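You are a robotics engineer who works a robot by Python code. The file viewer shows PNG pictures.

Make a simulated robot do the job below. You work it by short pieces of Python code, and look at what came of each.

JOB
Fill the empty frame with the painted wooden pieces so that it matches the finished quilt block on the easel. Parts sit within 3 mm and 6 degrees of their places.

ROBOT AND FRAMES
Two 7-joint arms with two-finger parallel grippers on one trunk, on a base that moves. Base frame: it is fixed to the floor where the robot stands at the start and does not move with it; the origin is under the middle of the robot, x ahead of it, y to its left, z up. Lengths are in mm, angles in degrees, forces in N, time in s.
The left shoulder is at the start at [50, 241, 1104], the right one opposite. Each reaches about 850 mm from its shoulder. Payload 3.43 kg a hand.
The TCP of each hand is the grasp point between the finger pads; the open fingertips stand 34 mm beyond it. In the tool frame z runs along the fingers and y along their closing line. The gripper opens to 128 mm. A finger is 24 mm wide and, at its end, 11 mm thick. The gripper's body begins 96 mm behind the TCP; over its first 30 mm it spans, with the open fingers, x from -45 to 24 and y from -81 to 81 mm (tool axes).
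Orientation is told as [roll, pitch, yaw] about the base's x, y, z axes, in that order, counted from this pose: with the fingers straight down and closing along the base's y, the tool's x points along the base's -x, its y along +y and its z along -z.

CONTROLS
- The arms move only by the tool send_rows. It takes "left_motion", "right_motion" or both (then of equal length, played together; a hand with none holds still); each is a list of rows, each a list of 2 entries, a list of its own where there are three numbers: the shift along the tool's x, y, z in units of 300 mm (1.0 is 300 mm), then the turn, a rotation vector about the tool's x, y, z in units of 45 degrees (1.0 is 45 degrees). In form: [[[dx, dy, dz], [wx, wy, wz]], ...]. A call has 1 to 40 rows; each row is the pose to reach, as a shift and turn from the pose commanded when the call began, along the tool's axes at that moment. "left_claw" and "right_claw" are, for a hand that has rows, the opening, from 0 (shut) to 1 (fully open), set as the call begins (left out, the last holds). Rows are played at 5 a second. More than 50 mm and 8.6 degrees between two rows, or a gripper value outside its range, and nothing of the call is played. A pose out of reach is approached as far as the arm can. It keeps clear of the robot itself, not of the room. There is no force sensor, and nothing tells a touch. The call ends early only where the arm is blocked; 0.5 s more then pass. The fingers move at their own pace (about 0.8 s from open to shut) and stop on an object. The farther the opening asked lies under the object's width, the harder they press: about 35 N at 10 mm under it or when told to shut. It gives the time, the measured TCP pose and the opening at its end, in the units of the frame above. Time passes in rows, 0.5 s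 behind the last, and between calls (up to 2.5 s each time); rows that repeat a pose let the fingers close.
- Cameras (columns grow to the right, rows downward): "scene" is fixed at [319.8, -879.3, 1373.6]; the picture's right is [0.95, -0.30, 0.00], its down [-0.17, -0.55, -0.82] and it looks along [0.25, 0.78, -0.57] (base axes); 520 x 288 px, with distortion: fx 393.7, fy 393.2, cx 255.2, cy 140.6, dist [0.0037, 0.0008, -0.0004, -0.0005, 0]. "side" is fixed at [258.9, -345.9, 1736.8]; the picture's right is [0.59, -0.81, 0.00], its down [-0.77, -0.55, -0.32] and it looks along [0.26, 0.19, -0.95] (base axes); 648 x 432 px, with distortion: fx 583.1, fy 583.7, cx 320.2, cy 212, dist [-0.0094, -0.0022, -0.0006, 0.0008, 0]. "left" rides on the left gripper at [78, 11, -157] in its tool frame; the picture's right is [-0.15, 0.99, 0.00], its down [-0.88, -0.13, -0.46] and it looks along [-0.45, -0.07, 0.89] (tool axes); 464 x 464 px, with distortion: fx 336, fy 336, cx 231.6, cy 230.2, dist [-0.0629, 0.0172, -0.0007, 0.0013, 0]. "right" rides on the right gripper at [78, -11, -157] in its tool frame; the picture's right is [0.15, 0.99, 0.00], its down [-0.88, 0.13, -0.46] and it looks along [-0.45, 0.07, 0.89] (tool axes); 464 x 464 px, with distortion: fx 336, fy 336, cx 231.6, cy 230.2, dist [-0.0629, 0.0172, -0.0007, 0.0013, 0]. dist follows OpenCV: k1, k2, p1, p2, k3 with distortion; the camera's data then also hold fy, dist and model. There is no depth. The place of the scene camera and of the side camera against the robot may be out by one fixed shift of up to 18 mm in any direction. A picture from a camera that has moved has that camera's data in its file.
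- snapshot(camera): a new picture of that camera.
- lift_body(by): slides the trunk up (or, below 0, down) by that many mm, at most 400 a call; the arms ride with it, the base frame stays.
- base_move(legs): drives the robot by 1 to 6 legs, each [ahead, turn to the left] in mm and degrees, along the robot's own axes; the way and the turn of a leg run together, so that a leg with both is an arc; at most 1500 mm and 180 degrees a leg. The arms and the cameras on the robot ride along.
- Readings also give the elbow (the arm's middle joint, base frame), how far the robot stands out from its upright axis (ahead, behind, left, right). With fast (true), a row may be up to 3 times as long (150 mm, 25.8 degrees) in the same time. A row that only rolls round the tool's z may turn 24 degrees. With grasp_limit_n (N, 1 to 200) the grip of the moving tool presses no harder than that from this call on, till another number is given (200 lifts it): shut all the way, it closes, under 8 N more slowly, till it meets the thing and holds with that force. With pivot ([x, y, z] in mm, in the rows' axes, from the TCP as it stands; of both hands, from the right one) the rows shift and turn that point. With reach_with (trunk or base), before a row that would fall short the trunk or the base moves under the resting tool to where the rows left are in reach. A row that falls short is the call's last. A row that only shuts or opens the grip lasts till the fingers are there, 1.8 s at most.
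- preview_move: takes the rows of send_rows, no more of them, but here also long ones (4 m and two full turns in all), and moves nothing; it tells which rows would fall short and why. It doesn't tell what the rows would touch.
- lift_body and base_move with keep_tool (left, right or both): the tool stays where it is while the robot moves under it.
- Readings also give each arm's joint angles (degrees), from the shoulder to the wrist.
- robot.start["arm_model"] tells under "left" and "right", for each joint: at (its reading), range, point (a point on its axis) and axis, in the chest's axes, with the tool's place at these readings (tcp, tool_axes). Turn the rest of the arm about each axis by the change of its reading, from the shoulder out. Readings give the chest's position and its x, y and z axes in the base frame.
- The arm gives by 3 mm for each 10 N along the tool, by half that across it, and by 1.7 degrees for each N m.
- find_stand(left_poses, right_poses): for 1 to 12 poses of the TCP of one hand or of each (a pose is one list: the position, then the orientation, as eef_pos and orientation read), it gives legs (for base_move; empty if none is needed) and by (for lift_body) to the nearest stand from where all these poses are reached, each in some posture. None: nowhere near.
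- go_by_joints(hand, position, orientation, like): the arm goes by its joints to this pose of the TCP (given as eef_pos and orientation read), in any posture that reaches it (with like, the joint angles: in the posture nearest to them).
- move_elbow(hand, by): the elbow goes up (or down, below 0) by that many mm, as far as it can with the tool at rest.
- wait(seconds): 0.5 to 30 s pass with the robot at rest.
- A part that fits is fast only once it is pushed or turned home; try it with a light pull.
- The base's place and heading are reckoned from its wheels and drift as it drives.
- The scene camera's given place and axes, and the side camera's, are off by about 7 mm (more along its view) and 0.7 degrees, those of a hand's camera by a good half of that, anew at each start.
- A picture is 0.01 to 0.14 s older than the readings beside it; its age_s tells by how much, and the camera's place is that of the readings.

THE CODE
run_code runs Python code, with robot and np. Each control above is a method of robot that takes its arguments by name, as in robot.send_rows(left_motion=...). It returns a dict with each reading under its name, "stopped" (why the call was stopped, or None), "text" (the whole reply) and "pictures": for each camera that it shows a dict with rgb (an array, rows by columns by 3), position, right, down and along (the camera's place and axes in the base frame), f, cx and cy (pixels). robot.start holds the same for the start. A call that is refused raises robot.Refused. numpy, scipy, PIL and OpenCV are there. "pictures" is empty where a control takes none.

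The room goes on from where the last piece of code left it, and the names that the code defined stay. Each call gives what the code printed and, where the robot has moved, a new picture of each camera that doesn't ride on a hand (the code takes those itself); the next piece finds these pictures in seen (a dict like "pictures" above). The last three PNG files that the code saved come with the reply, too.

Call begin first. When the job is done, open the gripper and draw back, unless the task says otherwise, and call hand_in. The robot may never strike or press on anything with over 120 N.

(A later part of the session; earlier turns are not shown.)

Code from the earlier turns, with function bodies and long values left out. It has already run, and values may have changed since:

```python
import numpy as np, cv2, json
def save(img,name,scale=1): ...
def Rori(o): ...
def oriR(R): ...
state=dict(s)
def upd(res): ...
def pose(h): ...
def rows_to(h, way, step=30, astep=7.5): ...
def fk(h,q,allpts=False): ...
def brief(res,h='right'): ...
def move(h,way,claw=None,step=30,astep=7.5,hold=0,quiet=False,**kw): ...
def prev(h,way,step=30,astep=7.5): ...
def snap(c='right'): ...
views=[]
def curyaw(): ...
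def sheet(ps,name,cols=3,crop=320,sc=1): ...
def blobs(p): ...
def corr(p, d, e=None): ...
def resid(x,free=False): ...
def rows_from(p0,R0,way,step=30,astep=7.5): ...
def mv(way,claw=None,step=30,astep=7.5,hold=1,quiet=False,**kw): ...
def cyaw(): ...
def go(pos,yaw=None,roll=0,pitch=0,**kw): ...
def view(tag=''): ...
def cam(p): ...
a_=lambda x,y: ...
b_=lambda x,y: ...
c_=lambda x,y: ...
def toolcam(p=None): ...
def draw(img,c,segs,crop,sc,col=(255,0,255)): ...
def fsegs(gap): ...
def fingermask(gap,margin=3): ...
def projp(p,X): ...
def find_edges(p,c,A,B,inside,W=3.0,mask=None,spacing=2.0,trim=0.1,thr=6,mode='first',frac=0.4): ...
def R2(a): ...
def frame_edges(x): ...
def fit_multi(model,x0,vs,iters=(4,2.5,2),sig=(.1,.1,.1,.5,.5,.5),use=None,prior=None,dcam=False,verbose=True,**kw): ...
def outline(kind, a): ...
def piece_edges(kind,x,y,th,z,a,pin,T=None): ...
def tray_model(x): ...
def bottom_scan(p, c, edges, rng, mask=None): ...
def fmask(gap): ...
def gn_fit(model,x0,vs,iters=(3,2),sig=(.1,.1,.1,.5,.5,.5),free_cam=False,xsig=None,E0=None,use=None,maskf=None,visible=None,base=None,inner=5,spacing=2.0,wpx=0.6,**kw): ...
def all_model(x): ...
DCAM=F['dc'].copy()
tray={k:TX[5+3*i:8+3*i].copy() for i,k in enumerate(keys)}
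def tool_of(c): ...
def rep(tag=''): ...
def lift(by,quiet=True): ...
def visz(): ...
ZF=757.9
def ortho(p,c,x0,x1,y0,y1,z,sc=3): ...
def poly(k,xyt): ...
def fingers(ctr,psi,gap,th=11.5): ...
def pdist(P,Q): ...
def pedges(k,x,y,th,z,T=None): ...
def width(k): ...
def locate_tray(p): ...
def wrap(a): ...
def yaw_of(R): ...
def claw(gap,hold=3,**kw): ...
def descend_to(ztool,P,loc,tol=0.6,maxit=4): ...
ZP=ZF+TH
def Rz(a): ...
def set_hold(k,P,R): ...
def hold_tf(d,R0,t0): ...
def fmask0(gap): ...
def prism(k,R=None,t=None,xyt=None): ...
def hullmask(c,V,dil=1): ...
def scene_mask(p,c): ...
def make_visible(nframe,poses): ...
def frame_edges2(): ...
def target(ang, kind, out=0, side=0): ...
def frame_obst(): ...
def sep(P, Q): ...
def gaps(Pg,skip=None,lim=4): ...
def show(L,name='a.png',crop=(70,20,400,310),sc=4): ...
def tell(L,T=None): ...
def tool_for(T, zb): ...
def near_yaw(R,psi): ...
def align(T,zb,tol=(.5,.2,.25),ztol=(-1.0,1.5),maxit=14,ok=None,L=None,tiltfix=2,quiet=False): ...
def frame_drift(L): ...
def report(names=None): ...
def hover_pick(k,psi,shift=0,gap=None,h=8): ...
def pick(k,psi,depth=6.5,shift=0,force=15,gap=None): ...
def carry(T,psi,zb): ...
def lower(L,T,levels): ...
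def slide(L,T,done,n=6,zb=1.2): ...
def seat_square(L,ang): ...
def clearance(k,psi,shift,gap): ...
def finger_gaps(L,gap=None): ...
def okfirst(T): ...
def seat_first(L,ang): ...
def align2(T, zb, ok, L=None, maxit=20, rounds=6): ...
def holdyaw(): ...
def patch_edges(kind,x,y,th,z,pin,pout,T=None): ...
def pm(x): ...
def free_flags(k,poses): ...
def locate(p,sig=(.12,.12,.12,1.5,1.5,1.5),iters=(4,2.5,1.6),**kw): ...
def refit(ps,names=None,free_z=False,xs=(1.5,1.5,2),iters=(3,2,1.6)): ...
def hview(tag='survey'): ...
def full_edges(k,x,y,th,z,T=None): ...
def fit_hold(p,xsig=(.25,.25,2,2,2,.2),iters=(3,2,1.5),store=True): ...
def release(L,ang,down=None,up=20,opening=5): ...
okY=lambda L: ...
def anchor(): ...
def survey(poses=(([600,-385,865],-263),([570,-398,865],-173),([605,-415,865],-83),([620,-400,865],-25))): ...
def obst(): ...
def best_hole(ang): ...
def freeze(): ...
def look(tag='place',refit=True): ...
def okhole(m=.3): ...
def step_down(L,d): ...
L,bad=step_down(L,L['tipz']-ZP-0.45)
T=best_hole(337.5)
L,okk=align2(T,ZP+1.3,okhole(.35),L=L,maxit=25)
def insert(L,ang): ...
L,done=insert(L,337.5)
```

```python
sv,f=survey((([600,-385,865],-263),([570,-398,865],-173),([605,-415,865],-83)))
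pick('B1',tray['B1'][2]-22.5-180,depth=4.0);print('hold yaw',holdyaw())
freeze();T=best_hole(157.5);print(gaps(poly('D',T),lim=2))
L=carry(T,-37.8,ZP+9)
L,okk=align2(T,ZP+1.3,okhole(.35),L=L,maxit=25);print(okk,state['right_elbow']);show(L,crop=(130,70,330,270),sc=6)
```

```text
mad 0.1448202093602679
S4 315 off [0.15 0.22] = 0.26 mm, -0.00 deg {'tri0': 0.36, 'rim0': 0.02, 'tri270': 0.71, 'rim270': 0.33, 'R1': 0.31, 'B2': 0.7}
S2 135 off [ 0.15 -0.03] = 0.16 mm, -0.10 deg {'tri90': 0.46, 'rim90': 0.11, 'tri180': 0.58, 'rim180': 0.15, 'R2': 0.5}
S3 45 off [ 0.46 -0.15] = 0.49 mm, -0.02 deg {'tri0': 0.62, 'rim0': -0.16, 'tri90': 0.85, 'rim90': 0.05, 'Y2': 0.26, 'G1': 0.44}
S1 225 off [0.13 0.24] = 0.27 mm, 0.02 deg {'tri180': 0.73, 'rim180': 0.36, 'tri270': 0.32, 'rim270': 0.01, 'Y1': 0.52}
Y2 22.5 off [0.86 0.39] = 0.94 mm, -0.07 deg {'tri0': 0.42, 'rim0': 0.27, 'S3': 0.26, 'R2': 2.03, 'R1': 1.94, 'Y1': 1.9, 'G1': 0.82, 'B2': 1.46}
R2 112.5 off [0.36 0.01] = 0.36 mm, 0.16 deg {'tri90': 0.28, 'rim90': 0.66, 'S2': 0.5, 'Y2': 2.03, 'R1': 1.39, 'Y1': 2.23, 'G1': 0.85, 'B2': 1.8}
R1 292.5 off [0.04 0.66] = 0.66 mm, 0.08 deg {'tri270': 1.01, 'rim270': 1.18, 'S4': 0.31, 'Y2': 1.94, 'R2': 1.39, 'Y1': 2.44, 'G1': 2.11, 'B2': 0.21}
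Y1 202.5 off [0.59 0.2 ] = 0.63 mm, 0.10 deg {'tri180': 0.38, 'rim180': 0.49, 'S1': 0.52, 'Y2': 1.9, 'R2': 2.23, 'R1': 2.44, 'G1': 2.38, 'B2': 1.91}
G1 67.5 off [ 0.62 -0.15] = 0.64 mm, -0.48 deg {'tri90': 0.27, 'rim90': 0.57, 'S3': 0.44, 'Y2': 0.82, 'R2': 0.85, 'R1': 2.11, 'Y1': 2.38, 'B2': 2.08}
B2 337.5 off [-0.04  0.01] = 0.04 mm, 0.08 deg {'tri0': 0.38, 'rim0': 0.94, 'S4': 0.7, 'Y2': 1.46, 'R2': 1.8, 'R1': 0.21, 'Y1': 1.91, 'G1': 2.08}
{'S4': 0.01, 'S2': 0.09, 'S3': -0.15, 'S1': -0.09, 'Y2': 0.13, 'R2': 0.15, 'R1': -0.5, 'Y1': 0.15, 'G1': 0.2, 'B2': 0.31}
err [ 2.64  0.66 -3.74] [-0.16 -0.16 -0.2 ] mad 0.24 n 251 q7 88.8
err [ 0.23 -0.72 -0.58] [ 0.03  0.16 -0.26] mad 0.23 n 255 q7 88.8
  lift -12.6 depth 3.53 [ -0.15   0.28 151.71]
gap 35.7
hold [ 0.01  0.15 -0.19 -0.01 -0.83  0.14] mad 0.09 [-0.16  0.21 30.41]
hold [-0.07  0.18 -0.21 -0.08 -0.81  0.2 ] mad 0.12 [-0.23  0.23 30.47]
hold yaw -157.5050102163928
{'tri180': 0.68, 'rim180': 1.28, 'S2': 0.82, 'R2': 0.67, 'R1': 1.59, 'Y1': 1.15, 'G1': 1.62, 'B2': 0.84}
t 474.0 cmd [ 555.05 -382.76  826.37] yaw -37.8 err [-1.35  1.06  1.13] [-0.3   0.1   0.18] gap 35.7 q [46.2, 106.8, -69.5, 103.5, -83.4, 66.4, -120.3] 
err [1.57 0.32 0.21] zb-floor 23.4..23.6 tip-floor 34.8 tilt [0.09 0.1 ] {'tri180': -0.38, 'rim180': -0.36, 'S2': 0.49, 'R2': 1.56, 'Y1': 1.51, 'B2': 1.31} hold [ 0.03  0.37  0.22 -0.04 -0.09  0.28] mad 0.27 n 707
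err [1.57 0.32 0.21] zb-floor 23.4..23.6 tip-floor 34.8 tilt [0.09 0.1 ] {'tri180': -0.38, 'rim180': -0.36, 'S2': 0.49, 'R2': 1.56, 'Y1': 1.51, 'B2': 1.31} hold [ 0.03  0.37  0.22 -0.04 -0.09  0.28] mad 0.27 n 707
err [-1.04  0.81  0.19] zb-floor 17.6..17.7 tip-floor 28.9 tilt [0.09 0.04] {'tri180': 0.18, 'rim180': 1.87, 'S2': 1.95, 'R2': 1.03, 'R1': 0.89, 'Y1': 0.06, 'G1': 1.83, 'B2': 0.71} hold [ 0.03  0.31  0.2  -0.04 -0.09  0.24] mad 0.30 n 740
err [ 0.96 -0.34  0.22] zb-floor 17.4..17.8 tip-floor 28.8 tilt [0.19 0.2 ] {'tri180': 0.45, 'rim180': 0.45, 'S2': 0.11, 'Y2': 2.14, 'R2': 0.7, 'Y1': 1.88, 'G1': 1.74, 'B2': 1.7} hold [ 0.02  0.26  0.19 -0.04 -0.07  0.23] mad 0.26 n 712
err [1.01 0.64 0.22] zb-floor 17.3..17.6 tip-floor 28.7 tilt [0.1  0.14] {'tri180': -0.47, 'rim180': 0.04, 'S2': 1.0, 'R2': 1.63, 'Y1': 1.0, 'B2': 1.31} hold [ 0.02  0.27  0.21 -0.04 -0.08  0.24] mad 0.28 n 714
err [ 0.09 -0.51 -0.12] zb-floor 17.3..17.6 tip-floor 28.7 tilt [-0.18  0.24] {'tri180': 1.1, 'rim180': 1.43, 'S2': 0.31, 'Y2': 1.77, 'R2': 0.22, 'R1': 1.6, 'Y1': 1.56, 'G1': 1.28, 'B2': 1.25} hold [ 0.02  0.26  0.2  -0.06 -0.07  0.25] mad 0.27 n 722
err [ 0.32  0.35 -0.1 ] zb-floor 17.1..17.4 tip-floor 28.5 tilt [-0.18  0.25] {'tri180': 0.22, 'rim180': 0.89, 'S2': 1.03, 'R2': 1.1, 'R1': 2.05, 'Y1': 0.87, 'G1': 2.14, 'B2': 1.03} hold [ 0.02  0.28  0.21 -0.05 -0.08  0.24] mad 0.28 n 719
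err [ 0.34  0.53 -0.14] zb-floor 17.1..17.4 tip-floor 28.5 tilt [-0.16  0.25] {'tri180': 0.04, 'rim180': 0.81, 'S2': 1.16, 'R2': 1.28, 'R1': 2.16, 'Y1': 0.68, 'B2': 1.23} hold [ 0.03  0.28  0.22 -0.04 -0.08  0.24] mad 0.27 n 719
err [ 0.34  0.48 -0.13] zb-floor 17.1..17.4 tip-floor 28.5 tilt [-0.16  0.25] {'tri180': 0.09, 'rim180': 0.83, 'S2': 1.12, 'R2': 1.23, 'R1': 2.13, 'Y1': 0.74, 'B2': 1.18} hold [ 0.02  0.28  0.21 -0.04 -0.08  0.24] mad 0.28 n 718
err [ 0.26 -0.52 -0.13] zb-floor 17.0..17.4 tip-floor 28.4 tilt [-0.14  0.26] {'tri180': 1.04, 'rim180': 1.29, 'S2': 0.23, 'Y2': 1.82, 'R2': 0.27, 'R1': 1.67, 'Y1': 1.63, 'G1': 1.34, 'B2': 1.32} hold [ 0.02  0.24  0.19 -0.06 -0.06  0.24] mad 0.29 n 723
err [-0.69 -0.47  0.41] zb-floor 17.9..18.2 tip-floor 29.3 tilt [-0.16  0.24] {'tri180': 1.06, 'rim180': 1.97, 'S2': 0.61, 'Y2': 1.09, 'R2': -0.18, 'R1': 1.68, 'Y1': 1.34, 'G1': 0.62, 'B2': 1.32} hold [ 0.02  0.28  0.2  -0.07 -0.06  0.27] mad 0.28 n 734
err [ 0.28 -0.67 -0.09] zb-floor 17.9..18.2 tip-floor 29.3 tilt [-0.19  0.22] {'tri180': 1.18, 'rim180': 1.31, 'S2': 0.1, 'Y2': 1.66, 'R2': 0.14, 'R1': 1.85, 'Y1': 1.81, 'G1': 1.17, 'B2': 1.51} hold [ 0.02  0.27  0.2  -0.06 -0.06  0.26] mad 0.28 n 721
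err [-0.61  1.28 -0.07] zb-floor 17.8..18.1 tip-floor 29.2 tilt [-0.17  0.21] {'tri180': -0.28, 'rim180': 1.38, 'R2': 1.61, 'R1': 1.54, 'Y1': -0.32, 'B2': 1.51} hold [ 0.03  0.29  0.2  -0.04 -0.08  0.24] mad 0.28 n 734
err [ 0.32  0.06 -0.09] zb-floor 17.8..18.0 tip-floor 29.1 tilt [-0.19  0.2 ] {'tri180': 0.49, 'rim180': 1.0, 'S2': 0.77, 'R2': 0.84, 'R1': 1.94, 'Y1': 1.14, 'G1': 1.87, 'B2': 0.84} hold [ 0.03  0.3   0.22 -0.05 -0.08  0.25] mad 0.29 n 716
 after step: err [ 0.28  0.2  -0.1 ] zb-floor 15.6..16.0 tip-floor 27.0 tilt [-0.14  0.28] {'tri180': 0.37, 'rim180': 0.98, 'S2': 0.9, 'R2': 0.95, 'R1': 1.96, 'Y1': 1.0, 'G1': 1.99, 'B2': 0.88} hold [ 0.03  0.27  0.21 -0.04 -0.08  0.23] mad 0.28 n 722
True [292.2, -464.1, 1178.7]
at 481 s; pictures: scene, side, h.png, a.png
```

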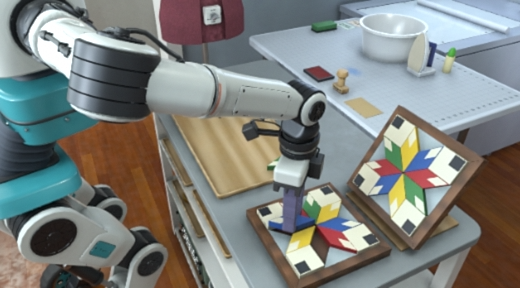

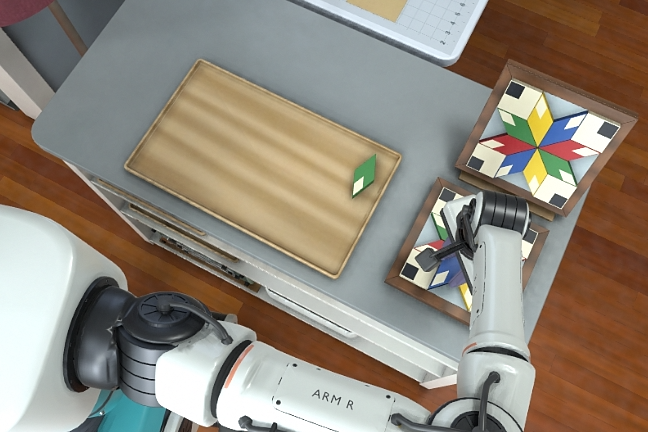

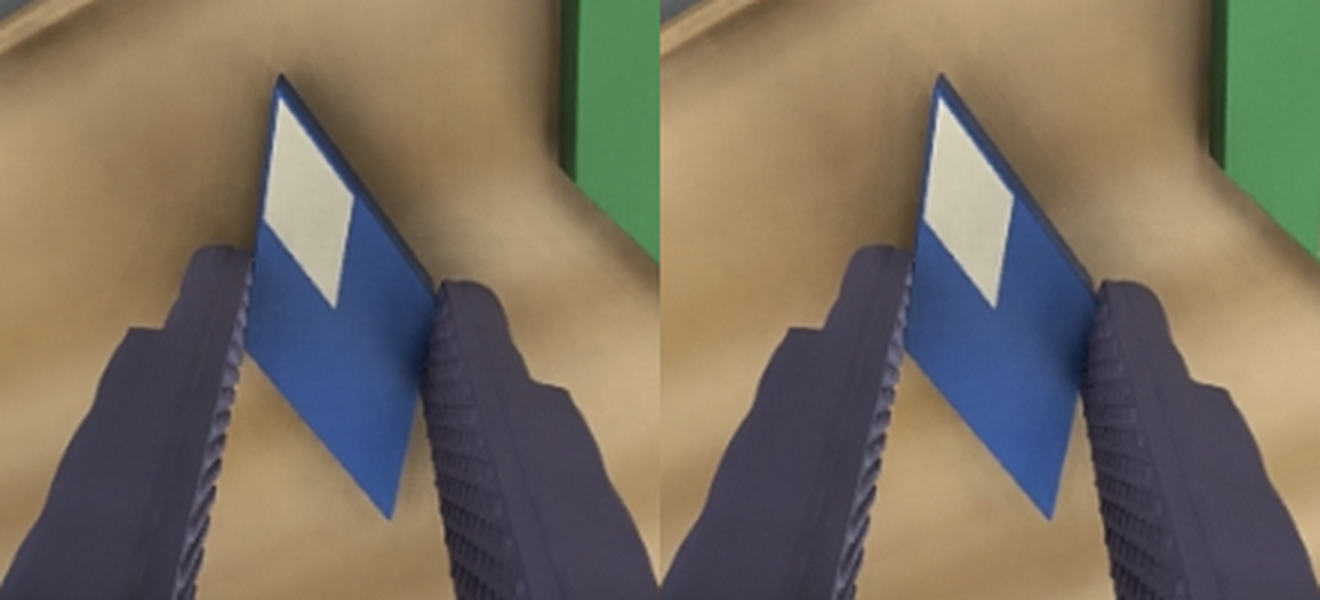

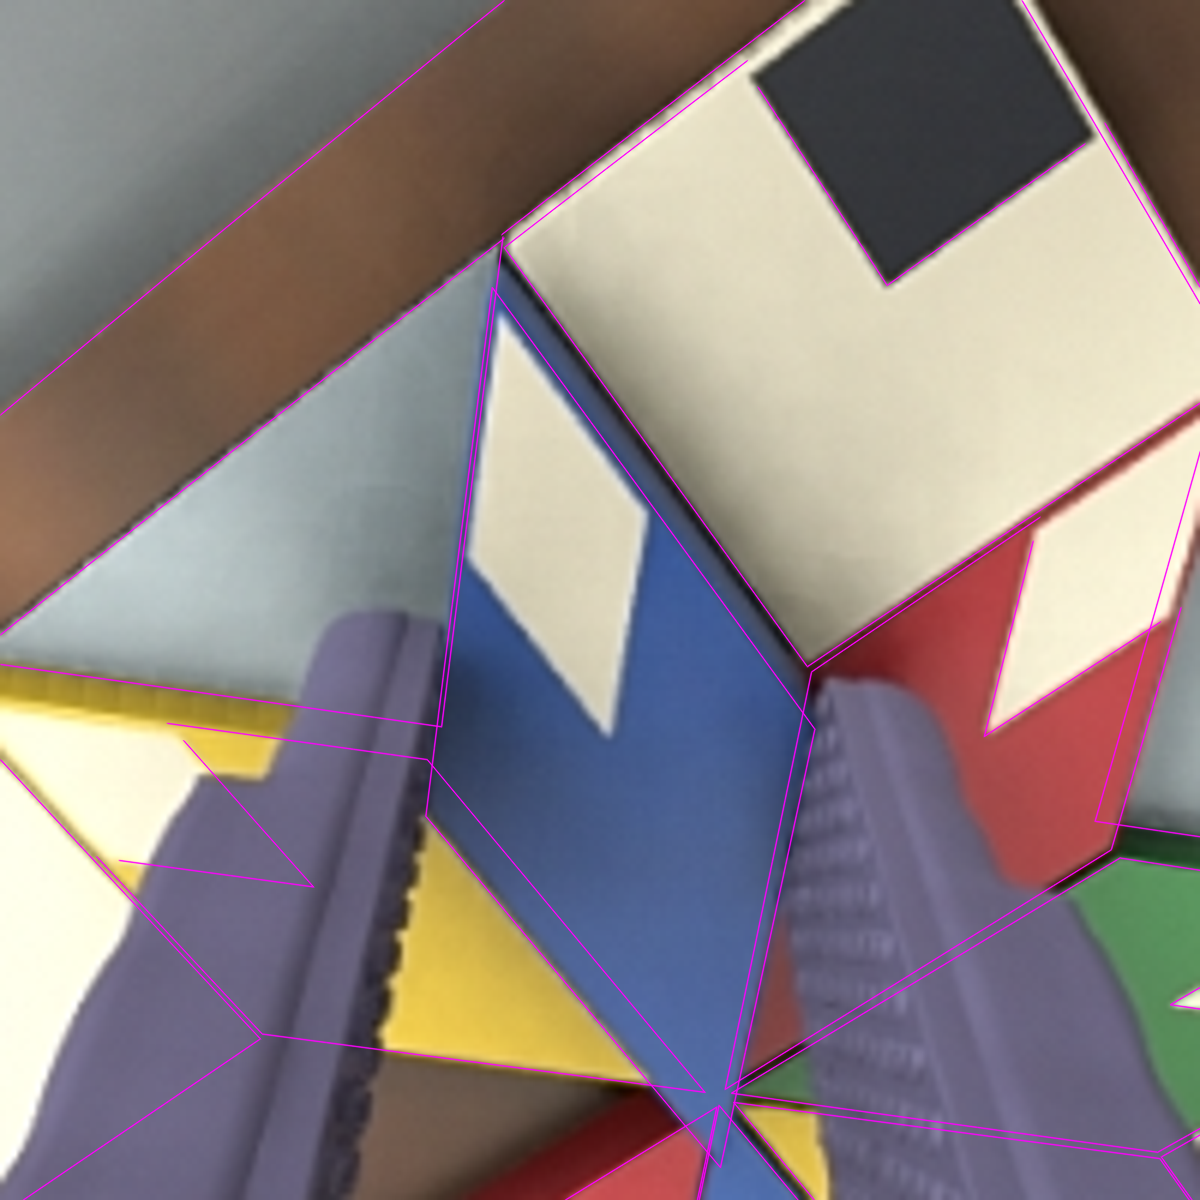

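```python
L,done=insert(L,157.5);print(done)
```

```text
err [ 0.1  -0.   -0.07] zb-floor 13.1..13.5 tip-floor 24.5 tilt [-0.13  0.25] {'tri180': 0.63, 'rim180': 1.22, 'S2': 0.79, 'Y2': 2.2, 'R2': 0.7, 'R1': 1.7, 'Y1': 1.13, 'G1': 1.71, 'B2': 0.82} hold [ 0.06  0.21  0.2  -0.01 -0.07  0.18] mad 0.29 n 716
   asked 2.6 got 2.5 holdmad 0.11 
err [ 0.7   0.14 -0.11] zb-floor 10.0..10.4 tip-floor 21.4 tilt [-0.07  0.29] {'tri180': 0.27, 'rim180': 0.62, 'S2': 0.69, 'R2': 1.05, 'Y1': 1.2, 'G1': 2.1, 'B2': 0.99} hold [ 0.14  0.17  0.21  0.05 -0.08  0.12] mad 0.26 n 725
   asked 3.1 got 3.1 holdmad 0.10 
err [ 0.49  0.04 -0.11] zb-floor 7.1..7.4 tip-floor 18.4 tilt [-0.12  0.24] {'tri180': 0.44, 'rim180': 0.84, 'S2': 0.67, 'R2': 0.88, 'R1': 2.1, 'Y1': 1.22, 'G1': 1.93, 'B2': 0.91} hold [ 0.2   0.15  0.25  0.09 -0.09  0.07] mad 0.27 n 729
   asked 3.2 got 2.9 holdmad 0.15 
err [ 0.29  0.04 -0.11] zb-floor 3.2..3.7 tip-floor 14.6 tilt [-0.04  0.34] {'tri180': 0.52, 'rim180': 1.04, 'S2': 0.75, 'R2': 0.8, 'R1': 1.91, 'Y1': 1.13, 'G1': 1.86, 'B2': 0.83} hold [ 0.11 -0.11  0.25  0.07 -0.07 -0.07] mad 0.27 n 744
   asked 3.5 got 3.8 holdmad 0.17 
dz {'B1': -1.28} mad 0.26 gap 40.8
B1 157.5 off [ 0.37 -0.18] = 0.41 mm, -0.15 deg {'tri180': 0.44, 'rim180': 0.71, 'S2': 0.49, 'Y2': 2.44, 'R2': 0.87, 'R1': 2.26, 'Y1': 1.34, 'G1': 1.96, 'B2': 1.03}
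True
at 487 s; pictures: scene, side, a.png, b.png
```

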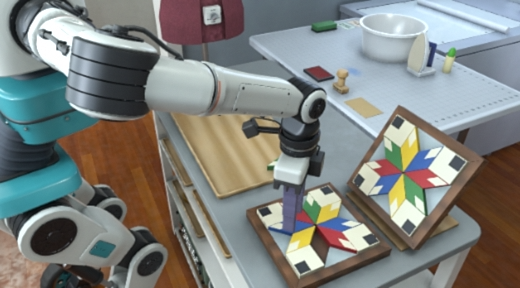

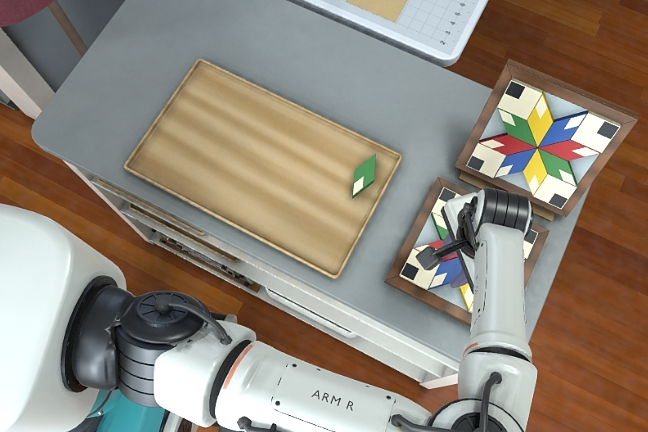

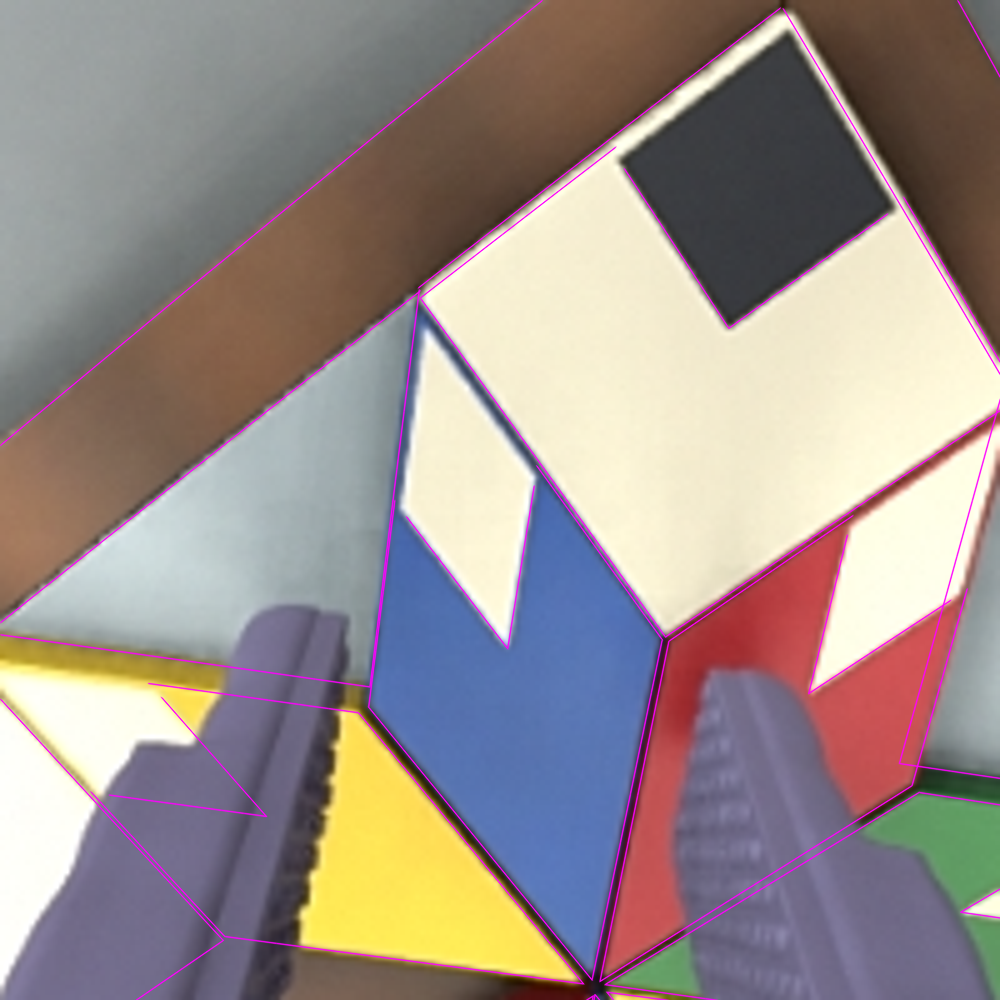

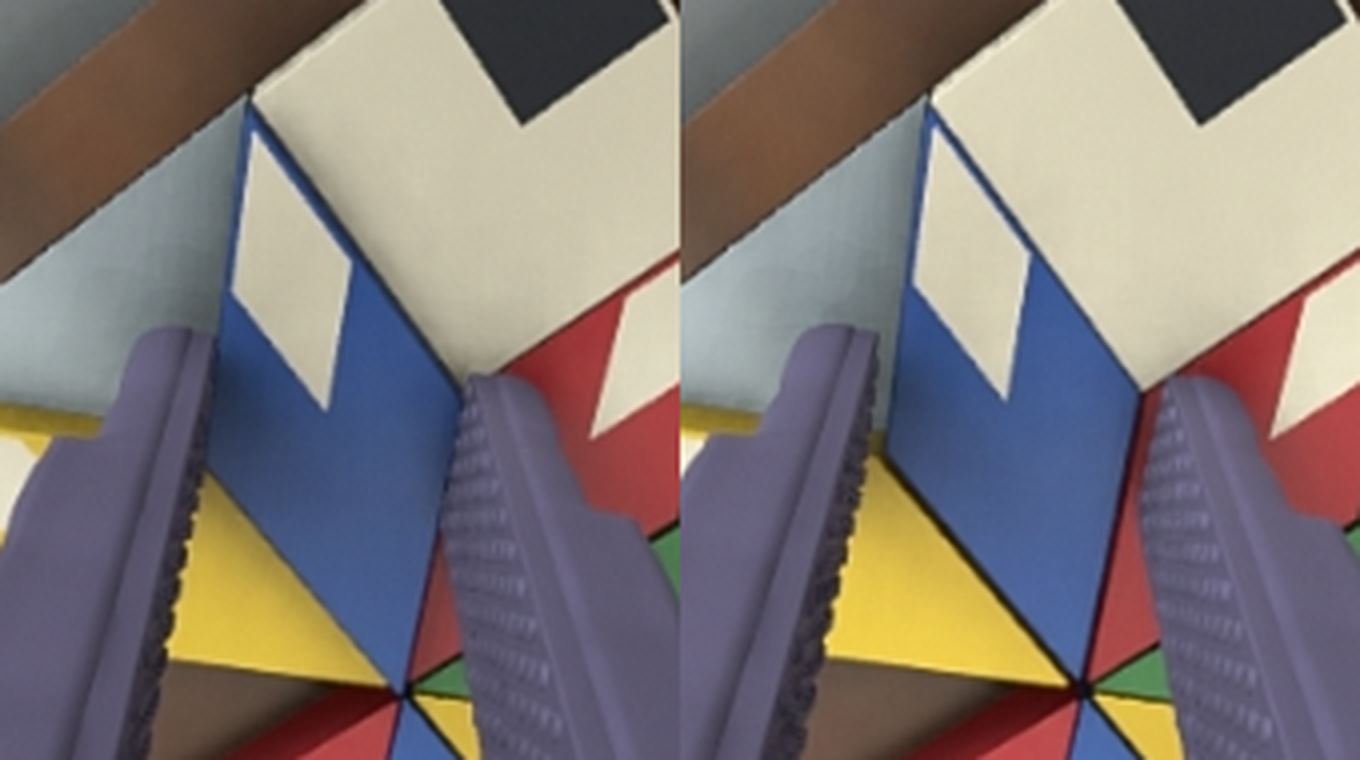

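```python
sv,f=survey((([605,-415,865],-83),([570,-398,865],-173),([600,-385,865],-263)))
pick('G2',tray['G2'][2]-22.5,depth=4.1);print('hold yaw',holdyaw())
freeze();T=best_hole(247.5);print(gaps(poly('D',T),lim=2))
L=carry(T,-127.8,ZP+9)
L,okk=align2(T,ZP+1.4,okhole(.33),L=L,maxit=25);print(okk,state['right_elbow']);show(L,crop=(130,90,330,290),sc=6)
```

```text
mad 0.1464704465079634
S4 315 off [0.17 0.32] = 0.36 mm, -0.10 deg {'tri0': 0.35, 'rim0': -0.11, 'tri270': 0.81, 'rim270': 0.34, 'R1': 0.33, 'B2': 0.54}
S2 135 off [0.09 0.21] = 0.23 mm, -0.07 deg {'tri90': 0.7, 'rim90': 0.34, 'tri180': 0.35, 'rim180': 0.04, 'R2': 0.65, 'B1': 0.28}
S3 45 off [ 0.5 -0.1] = 0.51 mm, -0.08 deg {'tri0': 0.65, 'rim0': -0.17, 'tri90': 0.87, 'rim90': -0.03, 'Y2': 0.27, 'G1': 0.47}
S1 225 off [0.14 0.29] = 0.32 mm, 0.02 deg {'tri180': 0.78, 'rim180': 0.38, 'tri270': 0.29, 'rim270': -0.03, 'Y1': 0.53}
Y2 22.5 off [0.86 0.46] = 0.97 mm, -0.19 deg {'tri0': 0.38, 'rim0': 0.25, 'S3': 0.27, 'R2': 2.22, 'R1': 2.07, 'Y1': 2.18, 'G1': 0.82, 'B2': 1.52, 'B1': 2.35}
R2 112.5 off [0.41 0.12] = 0.43 mm, -0.01 deg {'tri90': 0.37, 'rim90': 0.59, 'S2': 0.65, 'Y2': 2.22, 'R1': 1.62, 'Y1': 2.18, 'G1': 1.07, 'B2': 1.91, 'B1': 0.78}
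R1 292.5 off [0.02 0.66] = 0.66 mm, 0.11 deg {'tri270': 1.02, 'rim270': 1.21, 'S4': 0.33, 'Y2': 2.07, 'R2': 1.62, 'Y1': 2.47, 'G1': 2.14, 'B2': 0.07, 'B1': 2.21}
Y1 202.5 off [0.69 0.24] = 0.73 mm, 0.03 deg {'tri180': 0.39, 'rim180': 0.4, 'S1': 0.53, 'Y2': 2.18, 'R2': 2.18, 'R1': 2.47, 'B2': 1.88, 'B1': 1.61}
G1 67.5 off [ 0.64 -0.11] = 0.65 mm, -0.49 deg {'tri90': 0.23, 'rim90': 0.54, 'S3': 0.47, 'Y2': 0.82, 'R2': 1.07, 'R1': 2.14, 'B2': 2.28, 'B1': 1.8}
B2 337.5 off [-0.04 -0.03] = 0.05 mm, 0.23 deg {'tri0': 0.3, 'rim0': 0.91, 'S4': 0.54, 'Y2': 1.52, 'R2': 1.91, 'R1': 0.07, 'Y1': 1.88, 'G1': 2.28, 'B1': 1.4}
B1 157.5 off [ 0.42 -0.17] = 0.46 mm, 0.09 deg {'tri180': 0.36, 'rim180': 0.58, 'S2': 0.28, 'Y2': 2.35, 'R2': 0.78, 'R1': 2.21, 'Y1': 1.61, 'G1': 1.8, 'B2': 1.4}
{'S4': 0.03, 'S2': 0.04, 'S3': -0.07, 'S1': -0.08, 'Y2': 0.16, 'R2': 0.38, 'R1': -0.59, 'Y1': 0.14, 'G1': 0.13, 'B2': 0.31, 'B1': 0.12}
err [ 3.18  1.09 -6.8 ] [ 0.15  0.07 -0.56] mad 0.16 n 123 q7 65.8
err [ 0.06 -0.83 -0.36] [ 0.11 -0.14  0.07] mad 0.15 n 123 q7 65.8
err [0.57 0.44 0.12] [-0.34  0.04  0.08] mad 0.19 n 123 q7 65.6
  lift -12.0 depth 4.66 [ -0.39   0.05 164.74]
  lift 1.0 depth 4.04 [ -0.36   0.02 164.74]
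gap 35.6
hold [ 0.07  0.21  0.16 -0.04 -0.1   0.16] mad 0.12 [ 0.03  0.26 29.92]
hold [ 0.05  0.33  0.13 -0.16 -0.09  0.28] mad 0.16 [-0.09  0.27 30.04]
hold yaw 22.417655848763083
{'tri270': 0.64, 'rim270': 1.51, 'S1': 0.9, 'Y2': 1.7, 'R2': 1.61, 'R1': 1.05, 'Y1': 0.64, 'G1': 1.14, 'B2': 0.97, 'B1': 1.66}
t 510.5 cmd [ 588.91 -441.    825.94] yaw -127.7 err [-1.91  0.    2.56] [-0.46 -0.27  0.2 ] gap 35.6 q [36.5, 104.2, -62.0, 87.4, -76.8, 66.3, -44.3] 
err [ 1.46 -0.1   0.55] zb-floor 25.9..26.4 tip-floor 36.9 tilt [0.38 0.66] {'tri270': -0.25, 'rim270': 0.03, 'S1': 0.21, 'R1': 1.74, 'Y1': 0.73, 'G1': 1.59, 'B2': 2.1} hold [-0.16 -0.01 -0.27  0.16 -0.17 -0.  ] mad 0.21 n 910
err [ 1.46 -0.1   0.55] zb-floor 25.9..26.4 tip-floor 36.9 tilt [0.38 0.66] {'tri270': -0.25, 'rim270': 0.03, 'S1': 0.21, 'R1': 1.74, 'Y1': 0.73, 'G1': 1.59, 'B2': 2.1} hold [-0.16 -0.01 -0.27  0.16 -0.17 -0.  ] mad 0.21 n 910
err [-0.42 -0.14 -0.05] zb-floor 17.4..17.8 tip-floor 28.4 tilt [-0.27 -0.05] {'tri270': 0.92, 'rim270': 1.97, 'S1': 0.89, 'Y2': 1.59, 'R2': 1.36, 'R1': 0.99, 'Y1': 0.34, 'G1': 0.88, 'B2': 0.91, 'B1': 1.41} hold [-0.11 -0.02 -0.22  0.21 -0.15 -0.04] mad 0.19 n 887
 after step: err [-0.26 -0.11 -0.04] zb-floor 16.4..16.8 tip-floor 27.3 tilt [-0.26 -0.02] {'tri270': 0.83, 'rim270': 1.81, 'S1': 0.87, 'Y2': 1.62, 'R2': 1.44, 'R1': 1.03, 'Y1': 0.44, 'G1': 0.96, 'B2': 0.94, 'B1': 1.49} hold [-0.1  -0.04 -0.22  0.22 -0.15 -0.05] mad 0.19 n 888
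True [312.7, -458.7, 1173.8]
at 512 s; pictures: scene, side, h.png, a.png
```

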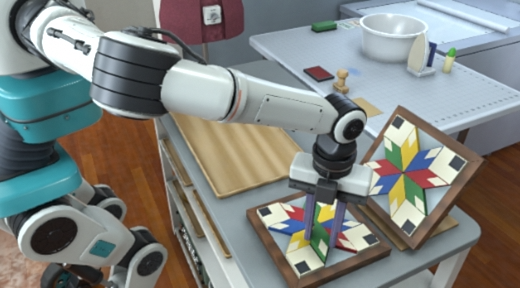

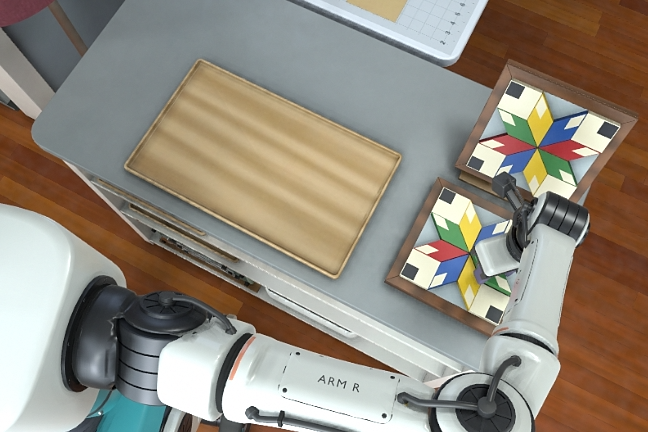

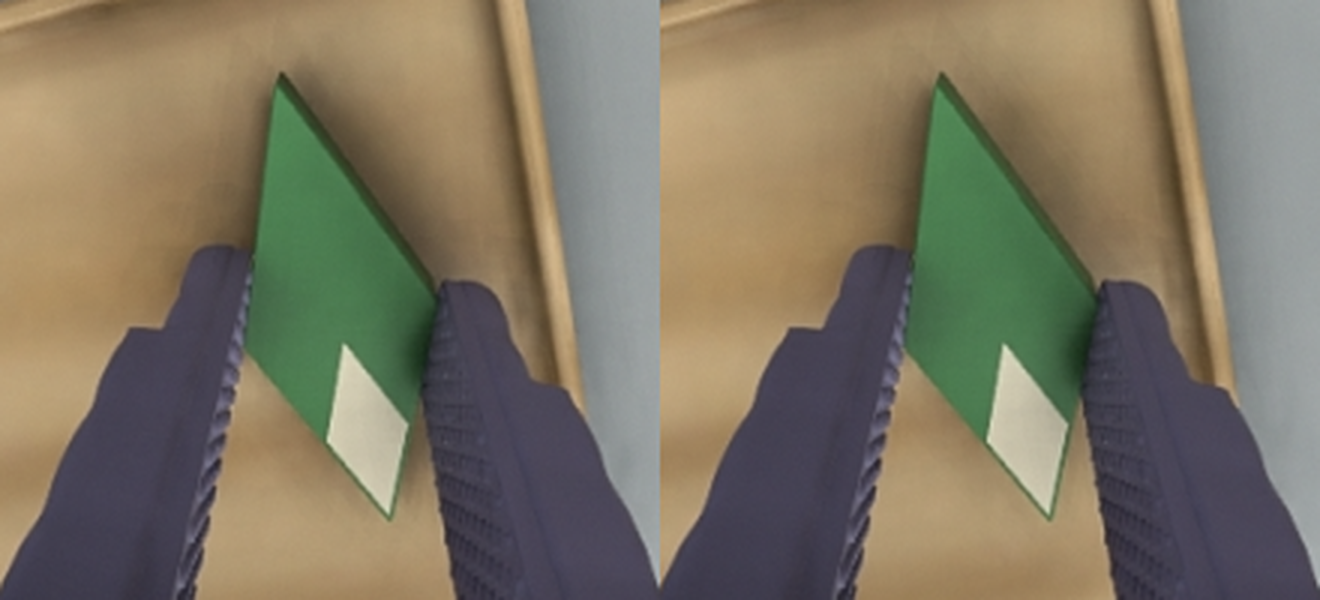

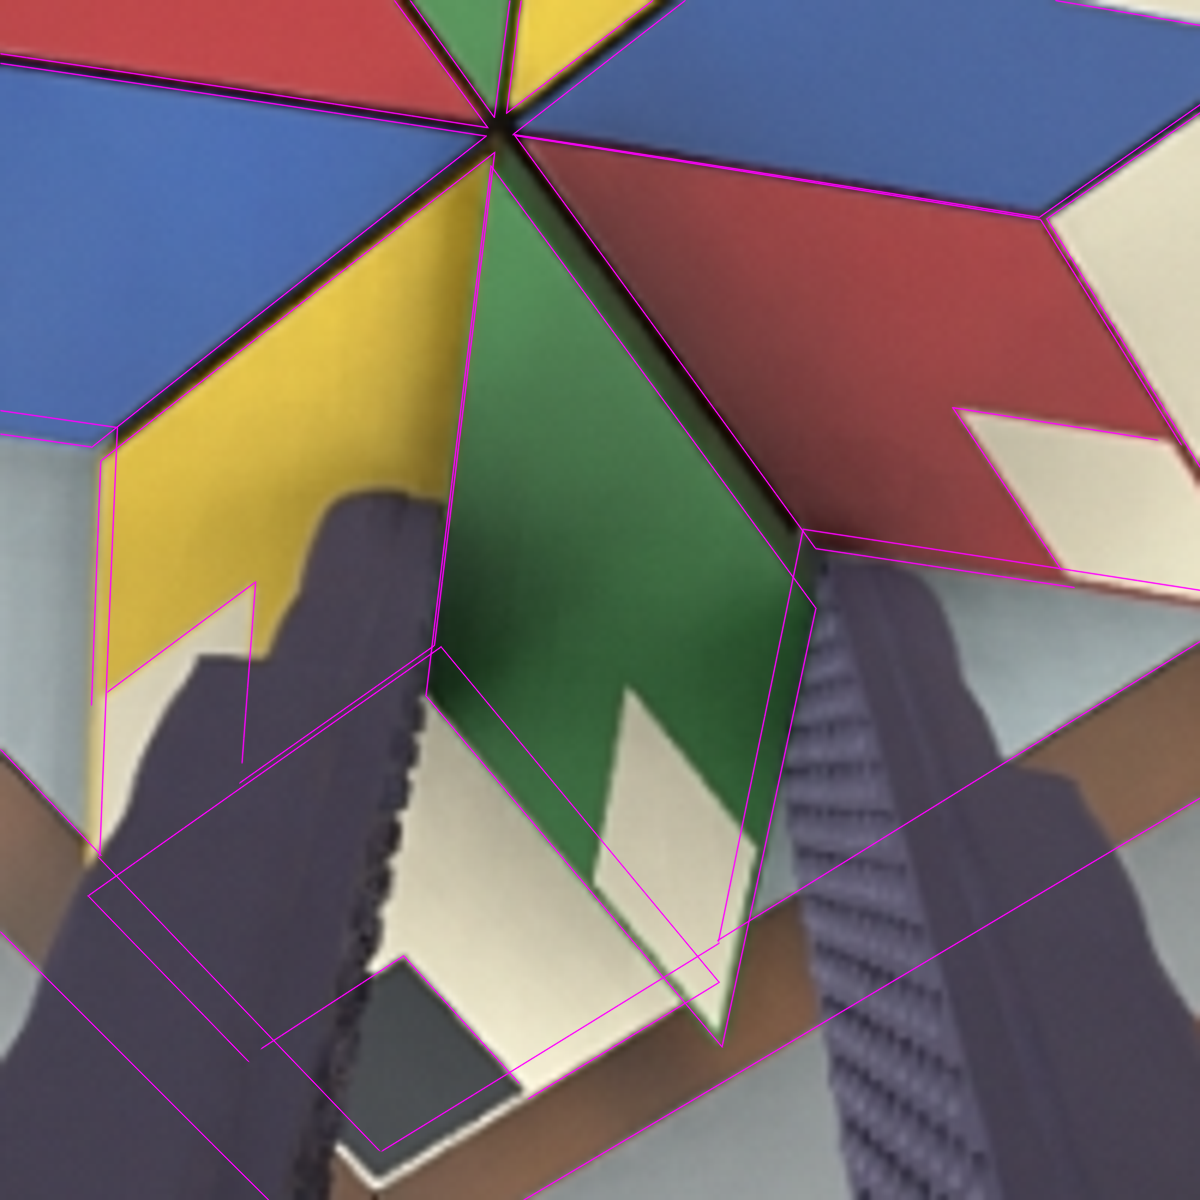

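```python
L,done=insert(L,247.5);print(done)
```

```text
err [-0.4  -0.07 -0.02] zb-floor 13.4..13.9 tip-floor 24.4 tilt [-0.28 -0.04] {'tri270': 0.85, 'rim270': 1.92, 'S1': 0.98, 'Y2': 1.54, 'R2': 1.41, 'R1': 0.94, 'Y1': 0.42, 'G1': 0.94, 'B2': 0.86, 'B1': 1.47} hold [-0.08 -0.05 -0.19  0.23 -0.13 -0.06] mad 0.19 n 888
   asked 3.4 got 2.9 holdmad 0.14 
err [-0.17 -0.12 -0.11] zb-floor 9.9..10.3 tip-floor 20.9 tilt [-0.28 -0.03] {'tri270': 0.8, 'rim270': 1.75, 'S1': 0.77, 'Y2': 1.61, 'R2': 1.52, 'R1': 1.02, 'Y1': 0.45, 'G1': 1.04, 'B2': 0.93, 'B1': 1.57} hold [-0.01  0.03 -0.03  0.12 -0.02  0.01] mad 0.19 n 884
   asked 3.4 got 3.5 holdmad 0.12 
err [ 0.   -0.21 -0.16] zb-floor 6.8..7.3 tip-floor 17.8 tilt [-0.3  -0.05] {'tri270': 0.81, 'rim270': 1.64, 'S1': 0.59, 'Y2': 1.72, 'R2': 1.54, 'R1': 1.13, 'Y1': 0.43, 'G1': 1.06, 'B2': 1.05, 'B1': 1.59} hold [ 0.01  0.01  0.01  0.15 -0.01 -0.02] mad 0.19 n 883
   asked 3.1 got 3.1 holdmad 0.12 
err [-0.13 -0.12 -0.16] zb-floor 4.1..4.6 tip-floor 15.1 tilt [-0.27  0.03] {'tri270': 0.78, 'rim270': 1.73, 'S1': 0.72, 'Y2': 1.59, 'R2': 1.58, 'R1': 0.99, 'Y1': 0.46, 'G1': 1.1, 'B2': 0.91, 'B1': 1.63} hold [ 0.04 -0.02  0.03  0.17 -0.01 -0.05] mad 0.19 n 879
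   asked 2.8 got 2.7 holdmad 0.11 
dz {'G2': -0.77} mad 0.19 gap 40.9
G2 247.5 off [-1.17 -0.1 ] = 1.17 mm, -0.11 deg {'tri270': 0.96, 'rim270': 2.09, 'S1': 0.88, 'Y2': 1.5, 'R2': 1.37, 'R1': 0.9, 'Y1': 0.29, 'G1': 0.88, 'B2': 0.82, 'B1': 1.42}
True
at 517 s; pictures: scene, side, a.png, b.png
```

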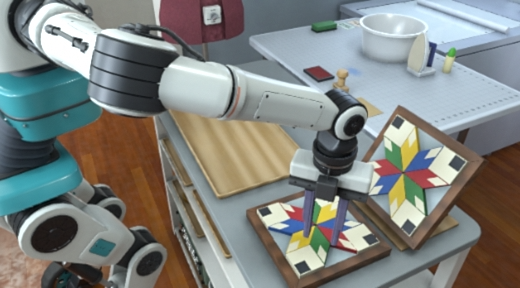

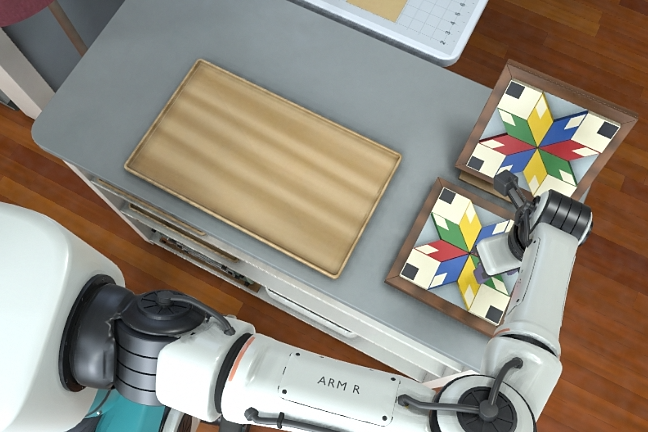

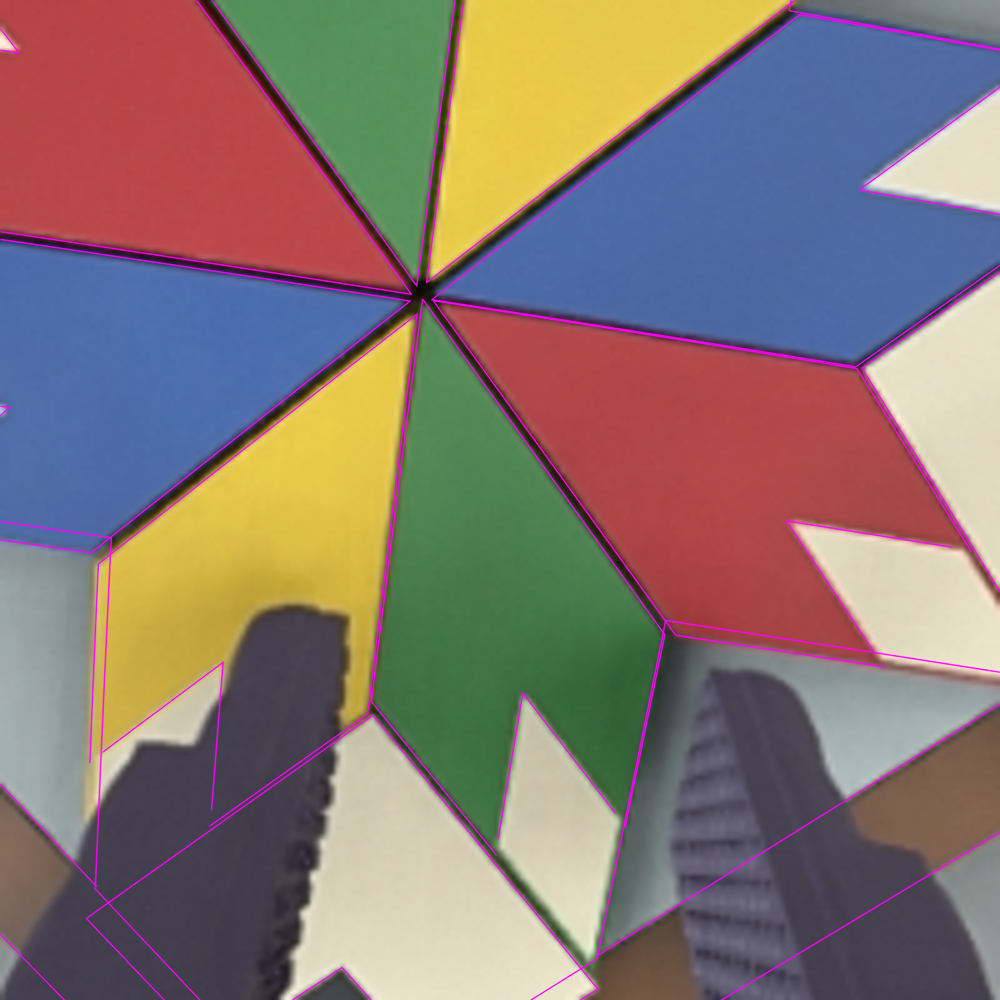

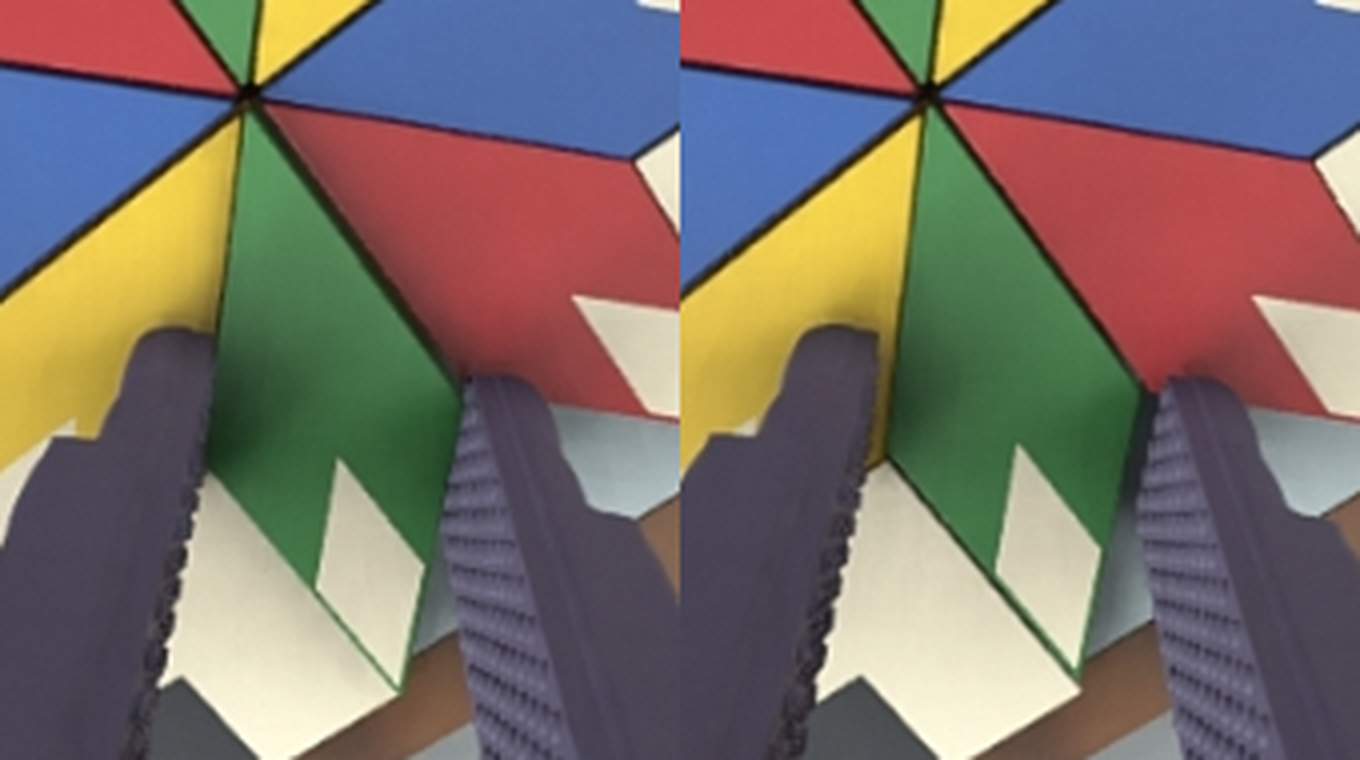

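```python
sv,f=survey((([600,-385,870],-263),([570,-398,870],-173),([605,-415,870],-83),([620,-400,870],-25)))
print('frame shift seen by the camera',np.mean([corr(p,DCAM,e)['position']-cam(p)['position'] for p,e in zip(sv,f['E'])],0))
sheet(sv,'v.png',cols=2,sc=1.6)
go([590,-390,990],-20,quiet=True,hold=0)
mv([([590,-390,1000],Rori([0,-22,-5]))],hold=2);pe=view('final')
save(np.rot90(pe['rgb'][:340],2).copy(),'a.png',3)
mv([([590,-390,1000],Rori([0,0,-20]))],hold=0)
```

```text
mad 0.1612416316931154
S4 315 off [0.18 0.13] = 0.22 mm, 0.03 deg {'tri0': 0.43, 'rim0': 0.05, 'tri270': 0.64, 'rim270': 0.23, 'R1': 0.18, 'B2': 0.77}
S2 135 off [0.09 0.1 ] = 0.13 mm, -0.12 deg {'tri90': 0.59, 'rim90': 0.24, 'tri180': 0.45, 'rim180': 0.1, 'R2': 0.59, 'B1': 0.36}
S3 45 off [ 0.4  -0.15] = 0.43 mm, -0.03 deg {'tri0': 0.57, 'rim0': -0.12, 'tri90': 0.81, 'rim90': 0.09, 'Y2': 0.18, 'G1': 0.37}
S1 225 off [0.09 0.18] = 0.20 mm, -0.04 deg {'tri180': 0.67, 'rim180': 0.33, 'tri270': 0.36, 'rim270': 0.08, 'Y1': 0.34, 'G2': 0.83}
Y2 22.5 off [0.84 0.42] = 0.94 mm, -0.29 deg {'tri0': 0.28, 'rim0': 0.23, 'S3': 0.18, 'R2': 2.02, 'R1': 2.23, 'Y1': 1.71, 'G1': 0.83, 'B2': 1.49, 'G2': 1.71}
R2 112.5 off [0.41 0.01] = 0.41 mm, 0.07 deg {'tri90': 0.28, 'rim90': 0.58, 'S2': 0.59, 'Y2': 2.02, 'R1': 1.81, 'Y1': 2.17, 'G1': 0.85, 'B2': 1.82, 'B1': 0.95, 'G2': 1.06}
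R1 292.5 off [0.26 0.69] = 0.73 mm, -0.18 deg {'tri270': 0.83, 'rim270': 0.9, 'S4': 0.18, 'Y2': 2.23, 'R2': 1.81, 'G1': 2.5, 'B2': 0.04, 'G2': 1.35}
Y1 202.5 off [ 0.8  -0.05] = 0.80 mm, 0.40 deg {'tri180': 0.03, 'rim180': 0.3, 'S1': 0.34, 'Y2': 1.71, 'R2': 2.17, 'G1': 2.17, 'B2': 2.01, 'B1': 0.96, 'G2': 0.41}
G1 67.5 off [ 0.61 -0.12] = 0.62 mm, -0.56 deg {'tri90': 0.24, 'rim90': 0.6, 'S3': 0.37, 'Y2': 0.83, 'R2': 0.85, 'R1': 2.5, 'Y1': 2.17, 'B2': 2.11, 'B1': 1.95, 'G2': 0.68}
B2 337.5 off [-0.08 -0.04] = 0.09 mm, 0.04 deg {'tri0': 0.47, 'rim0': 1.01, 'S4': 0.77, 'Y2': 1.49, 'R2': 1.82, 'R1': 0.04, 'Y1': 2.01, 'G1': 2.11, 'B1': 1.05, 'G2': 1.09}
B1 157.5 off [ 0.43 -0.15] = 0.46 mm, -0.14 deg {'tri180': 0.39, 'rim180': 0.64, 'S2': 0.36, 'R2': 0.95, 'Y1': 0.96, 'G1': 1.95, 'B2': 1.05, 'G2': 1.11}
G2 247.5 off [-1.15 -0.29] = 1.19 mm, -0.02 deg {'tri270': 1.14, 'rim270': 2.12, 'S1': 0.83, 'Y2': 1.71, 'R2': 1.06, 'R1': 1.35, 'Y1': 0.41, 'G1': 0.68, 'B2': 1.09, 'B1': 1.11}
{'S4': -0.18, 'S2': 0.0, 'S3': -0.25, 'S1': -0.21, 'Y2': -0.13, 'R2': 0.18, 'R1': -0.53, 'Y1': -0.23, 'G1': -0.15, 'B2': 0.01, 'B1': -0.1, 'G2': -0.05}
frame shift seen by the camera [ 0.4  -0.26 -0.18]
t 532.7 cmd [ 590. -390. 1000.] yaw -5.0 err [-2.   1.   3.8] [-0.09  0.01  0.36] gap 128.2 q [60.7, 120.9, -57.7, 113.1, -84.1, 70.5, -152.9] 
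t 534.0 cmd [ 590. -390. 1000.] yaw -20.0 err [-0.8  0.3  4.6] [ 0.2   0.25 -0.  ] gap 128.2 q [48.7, 103.6, -39.9, 92.0, -80.3, 99.3, -142.5]
at 534 s; pictures: scene, side, v.png, a.png
```

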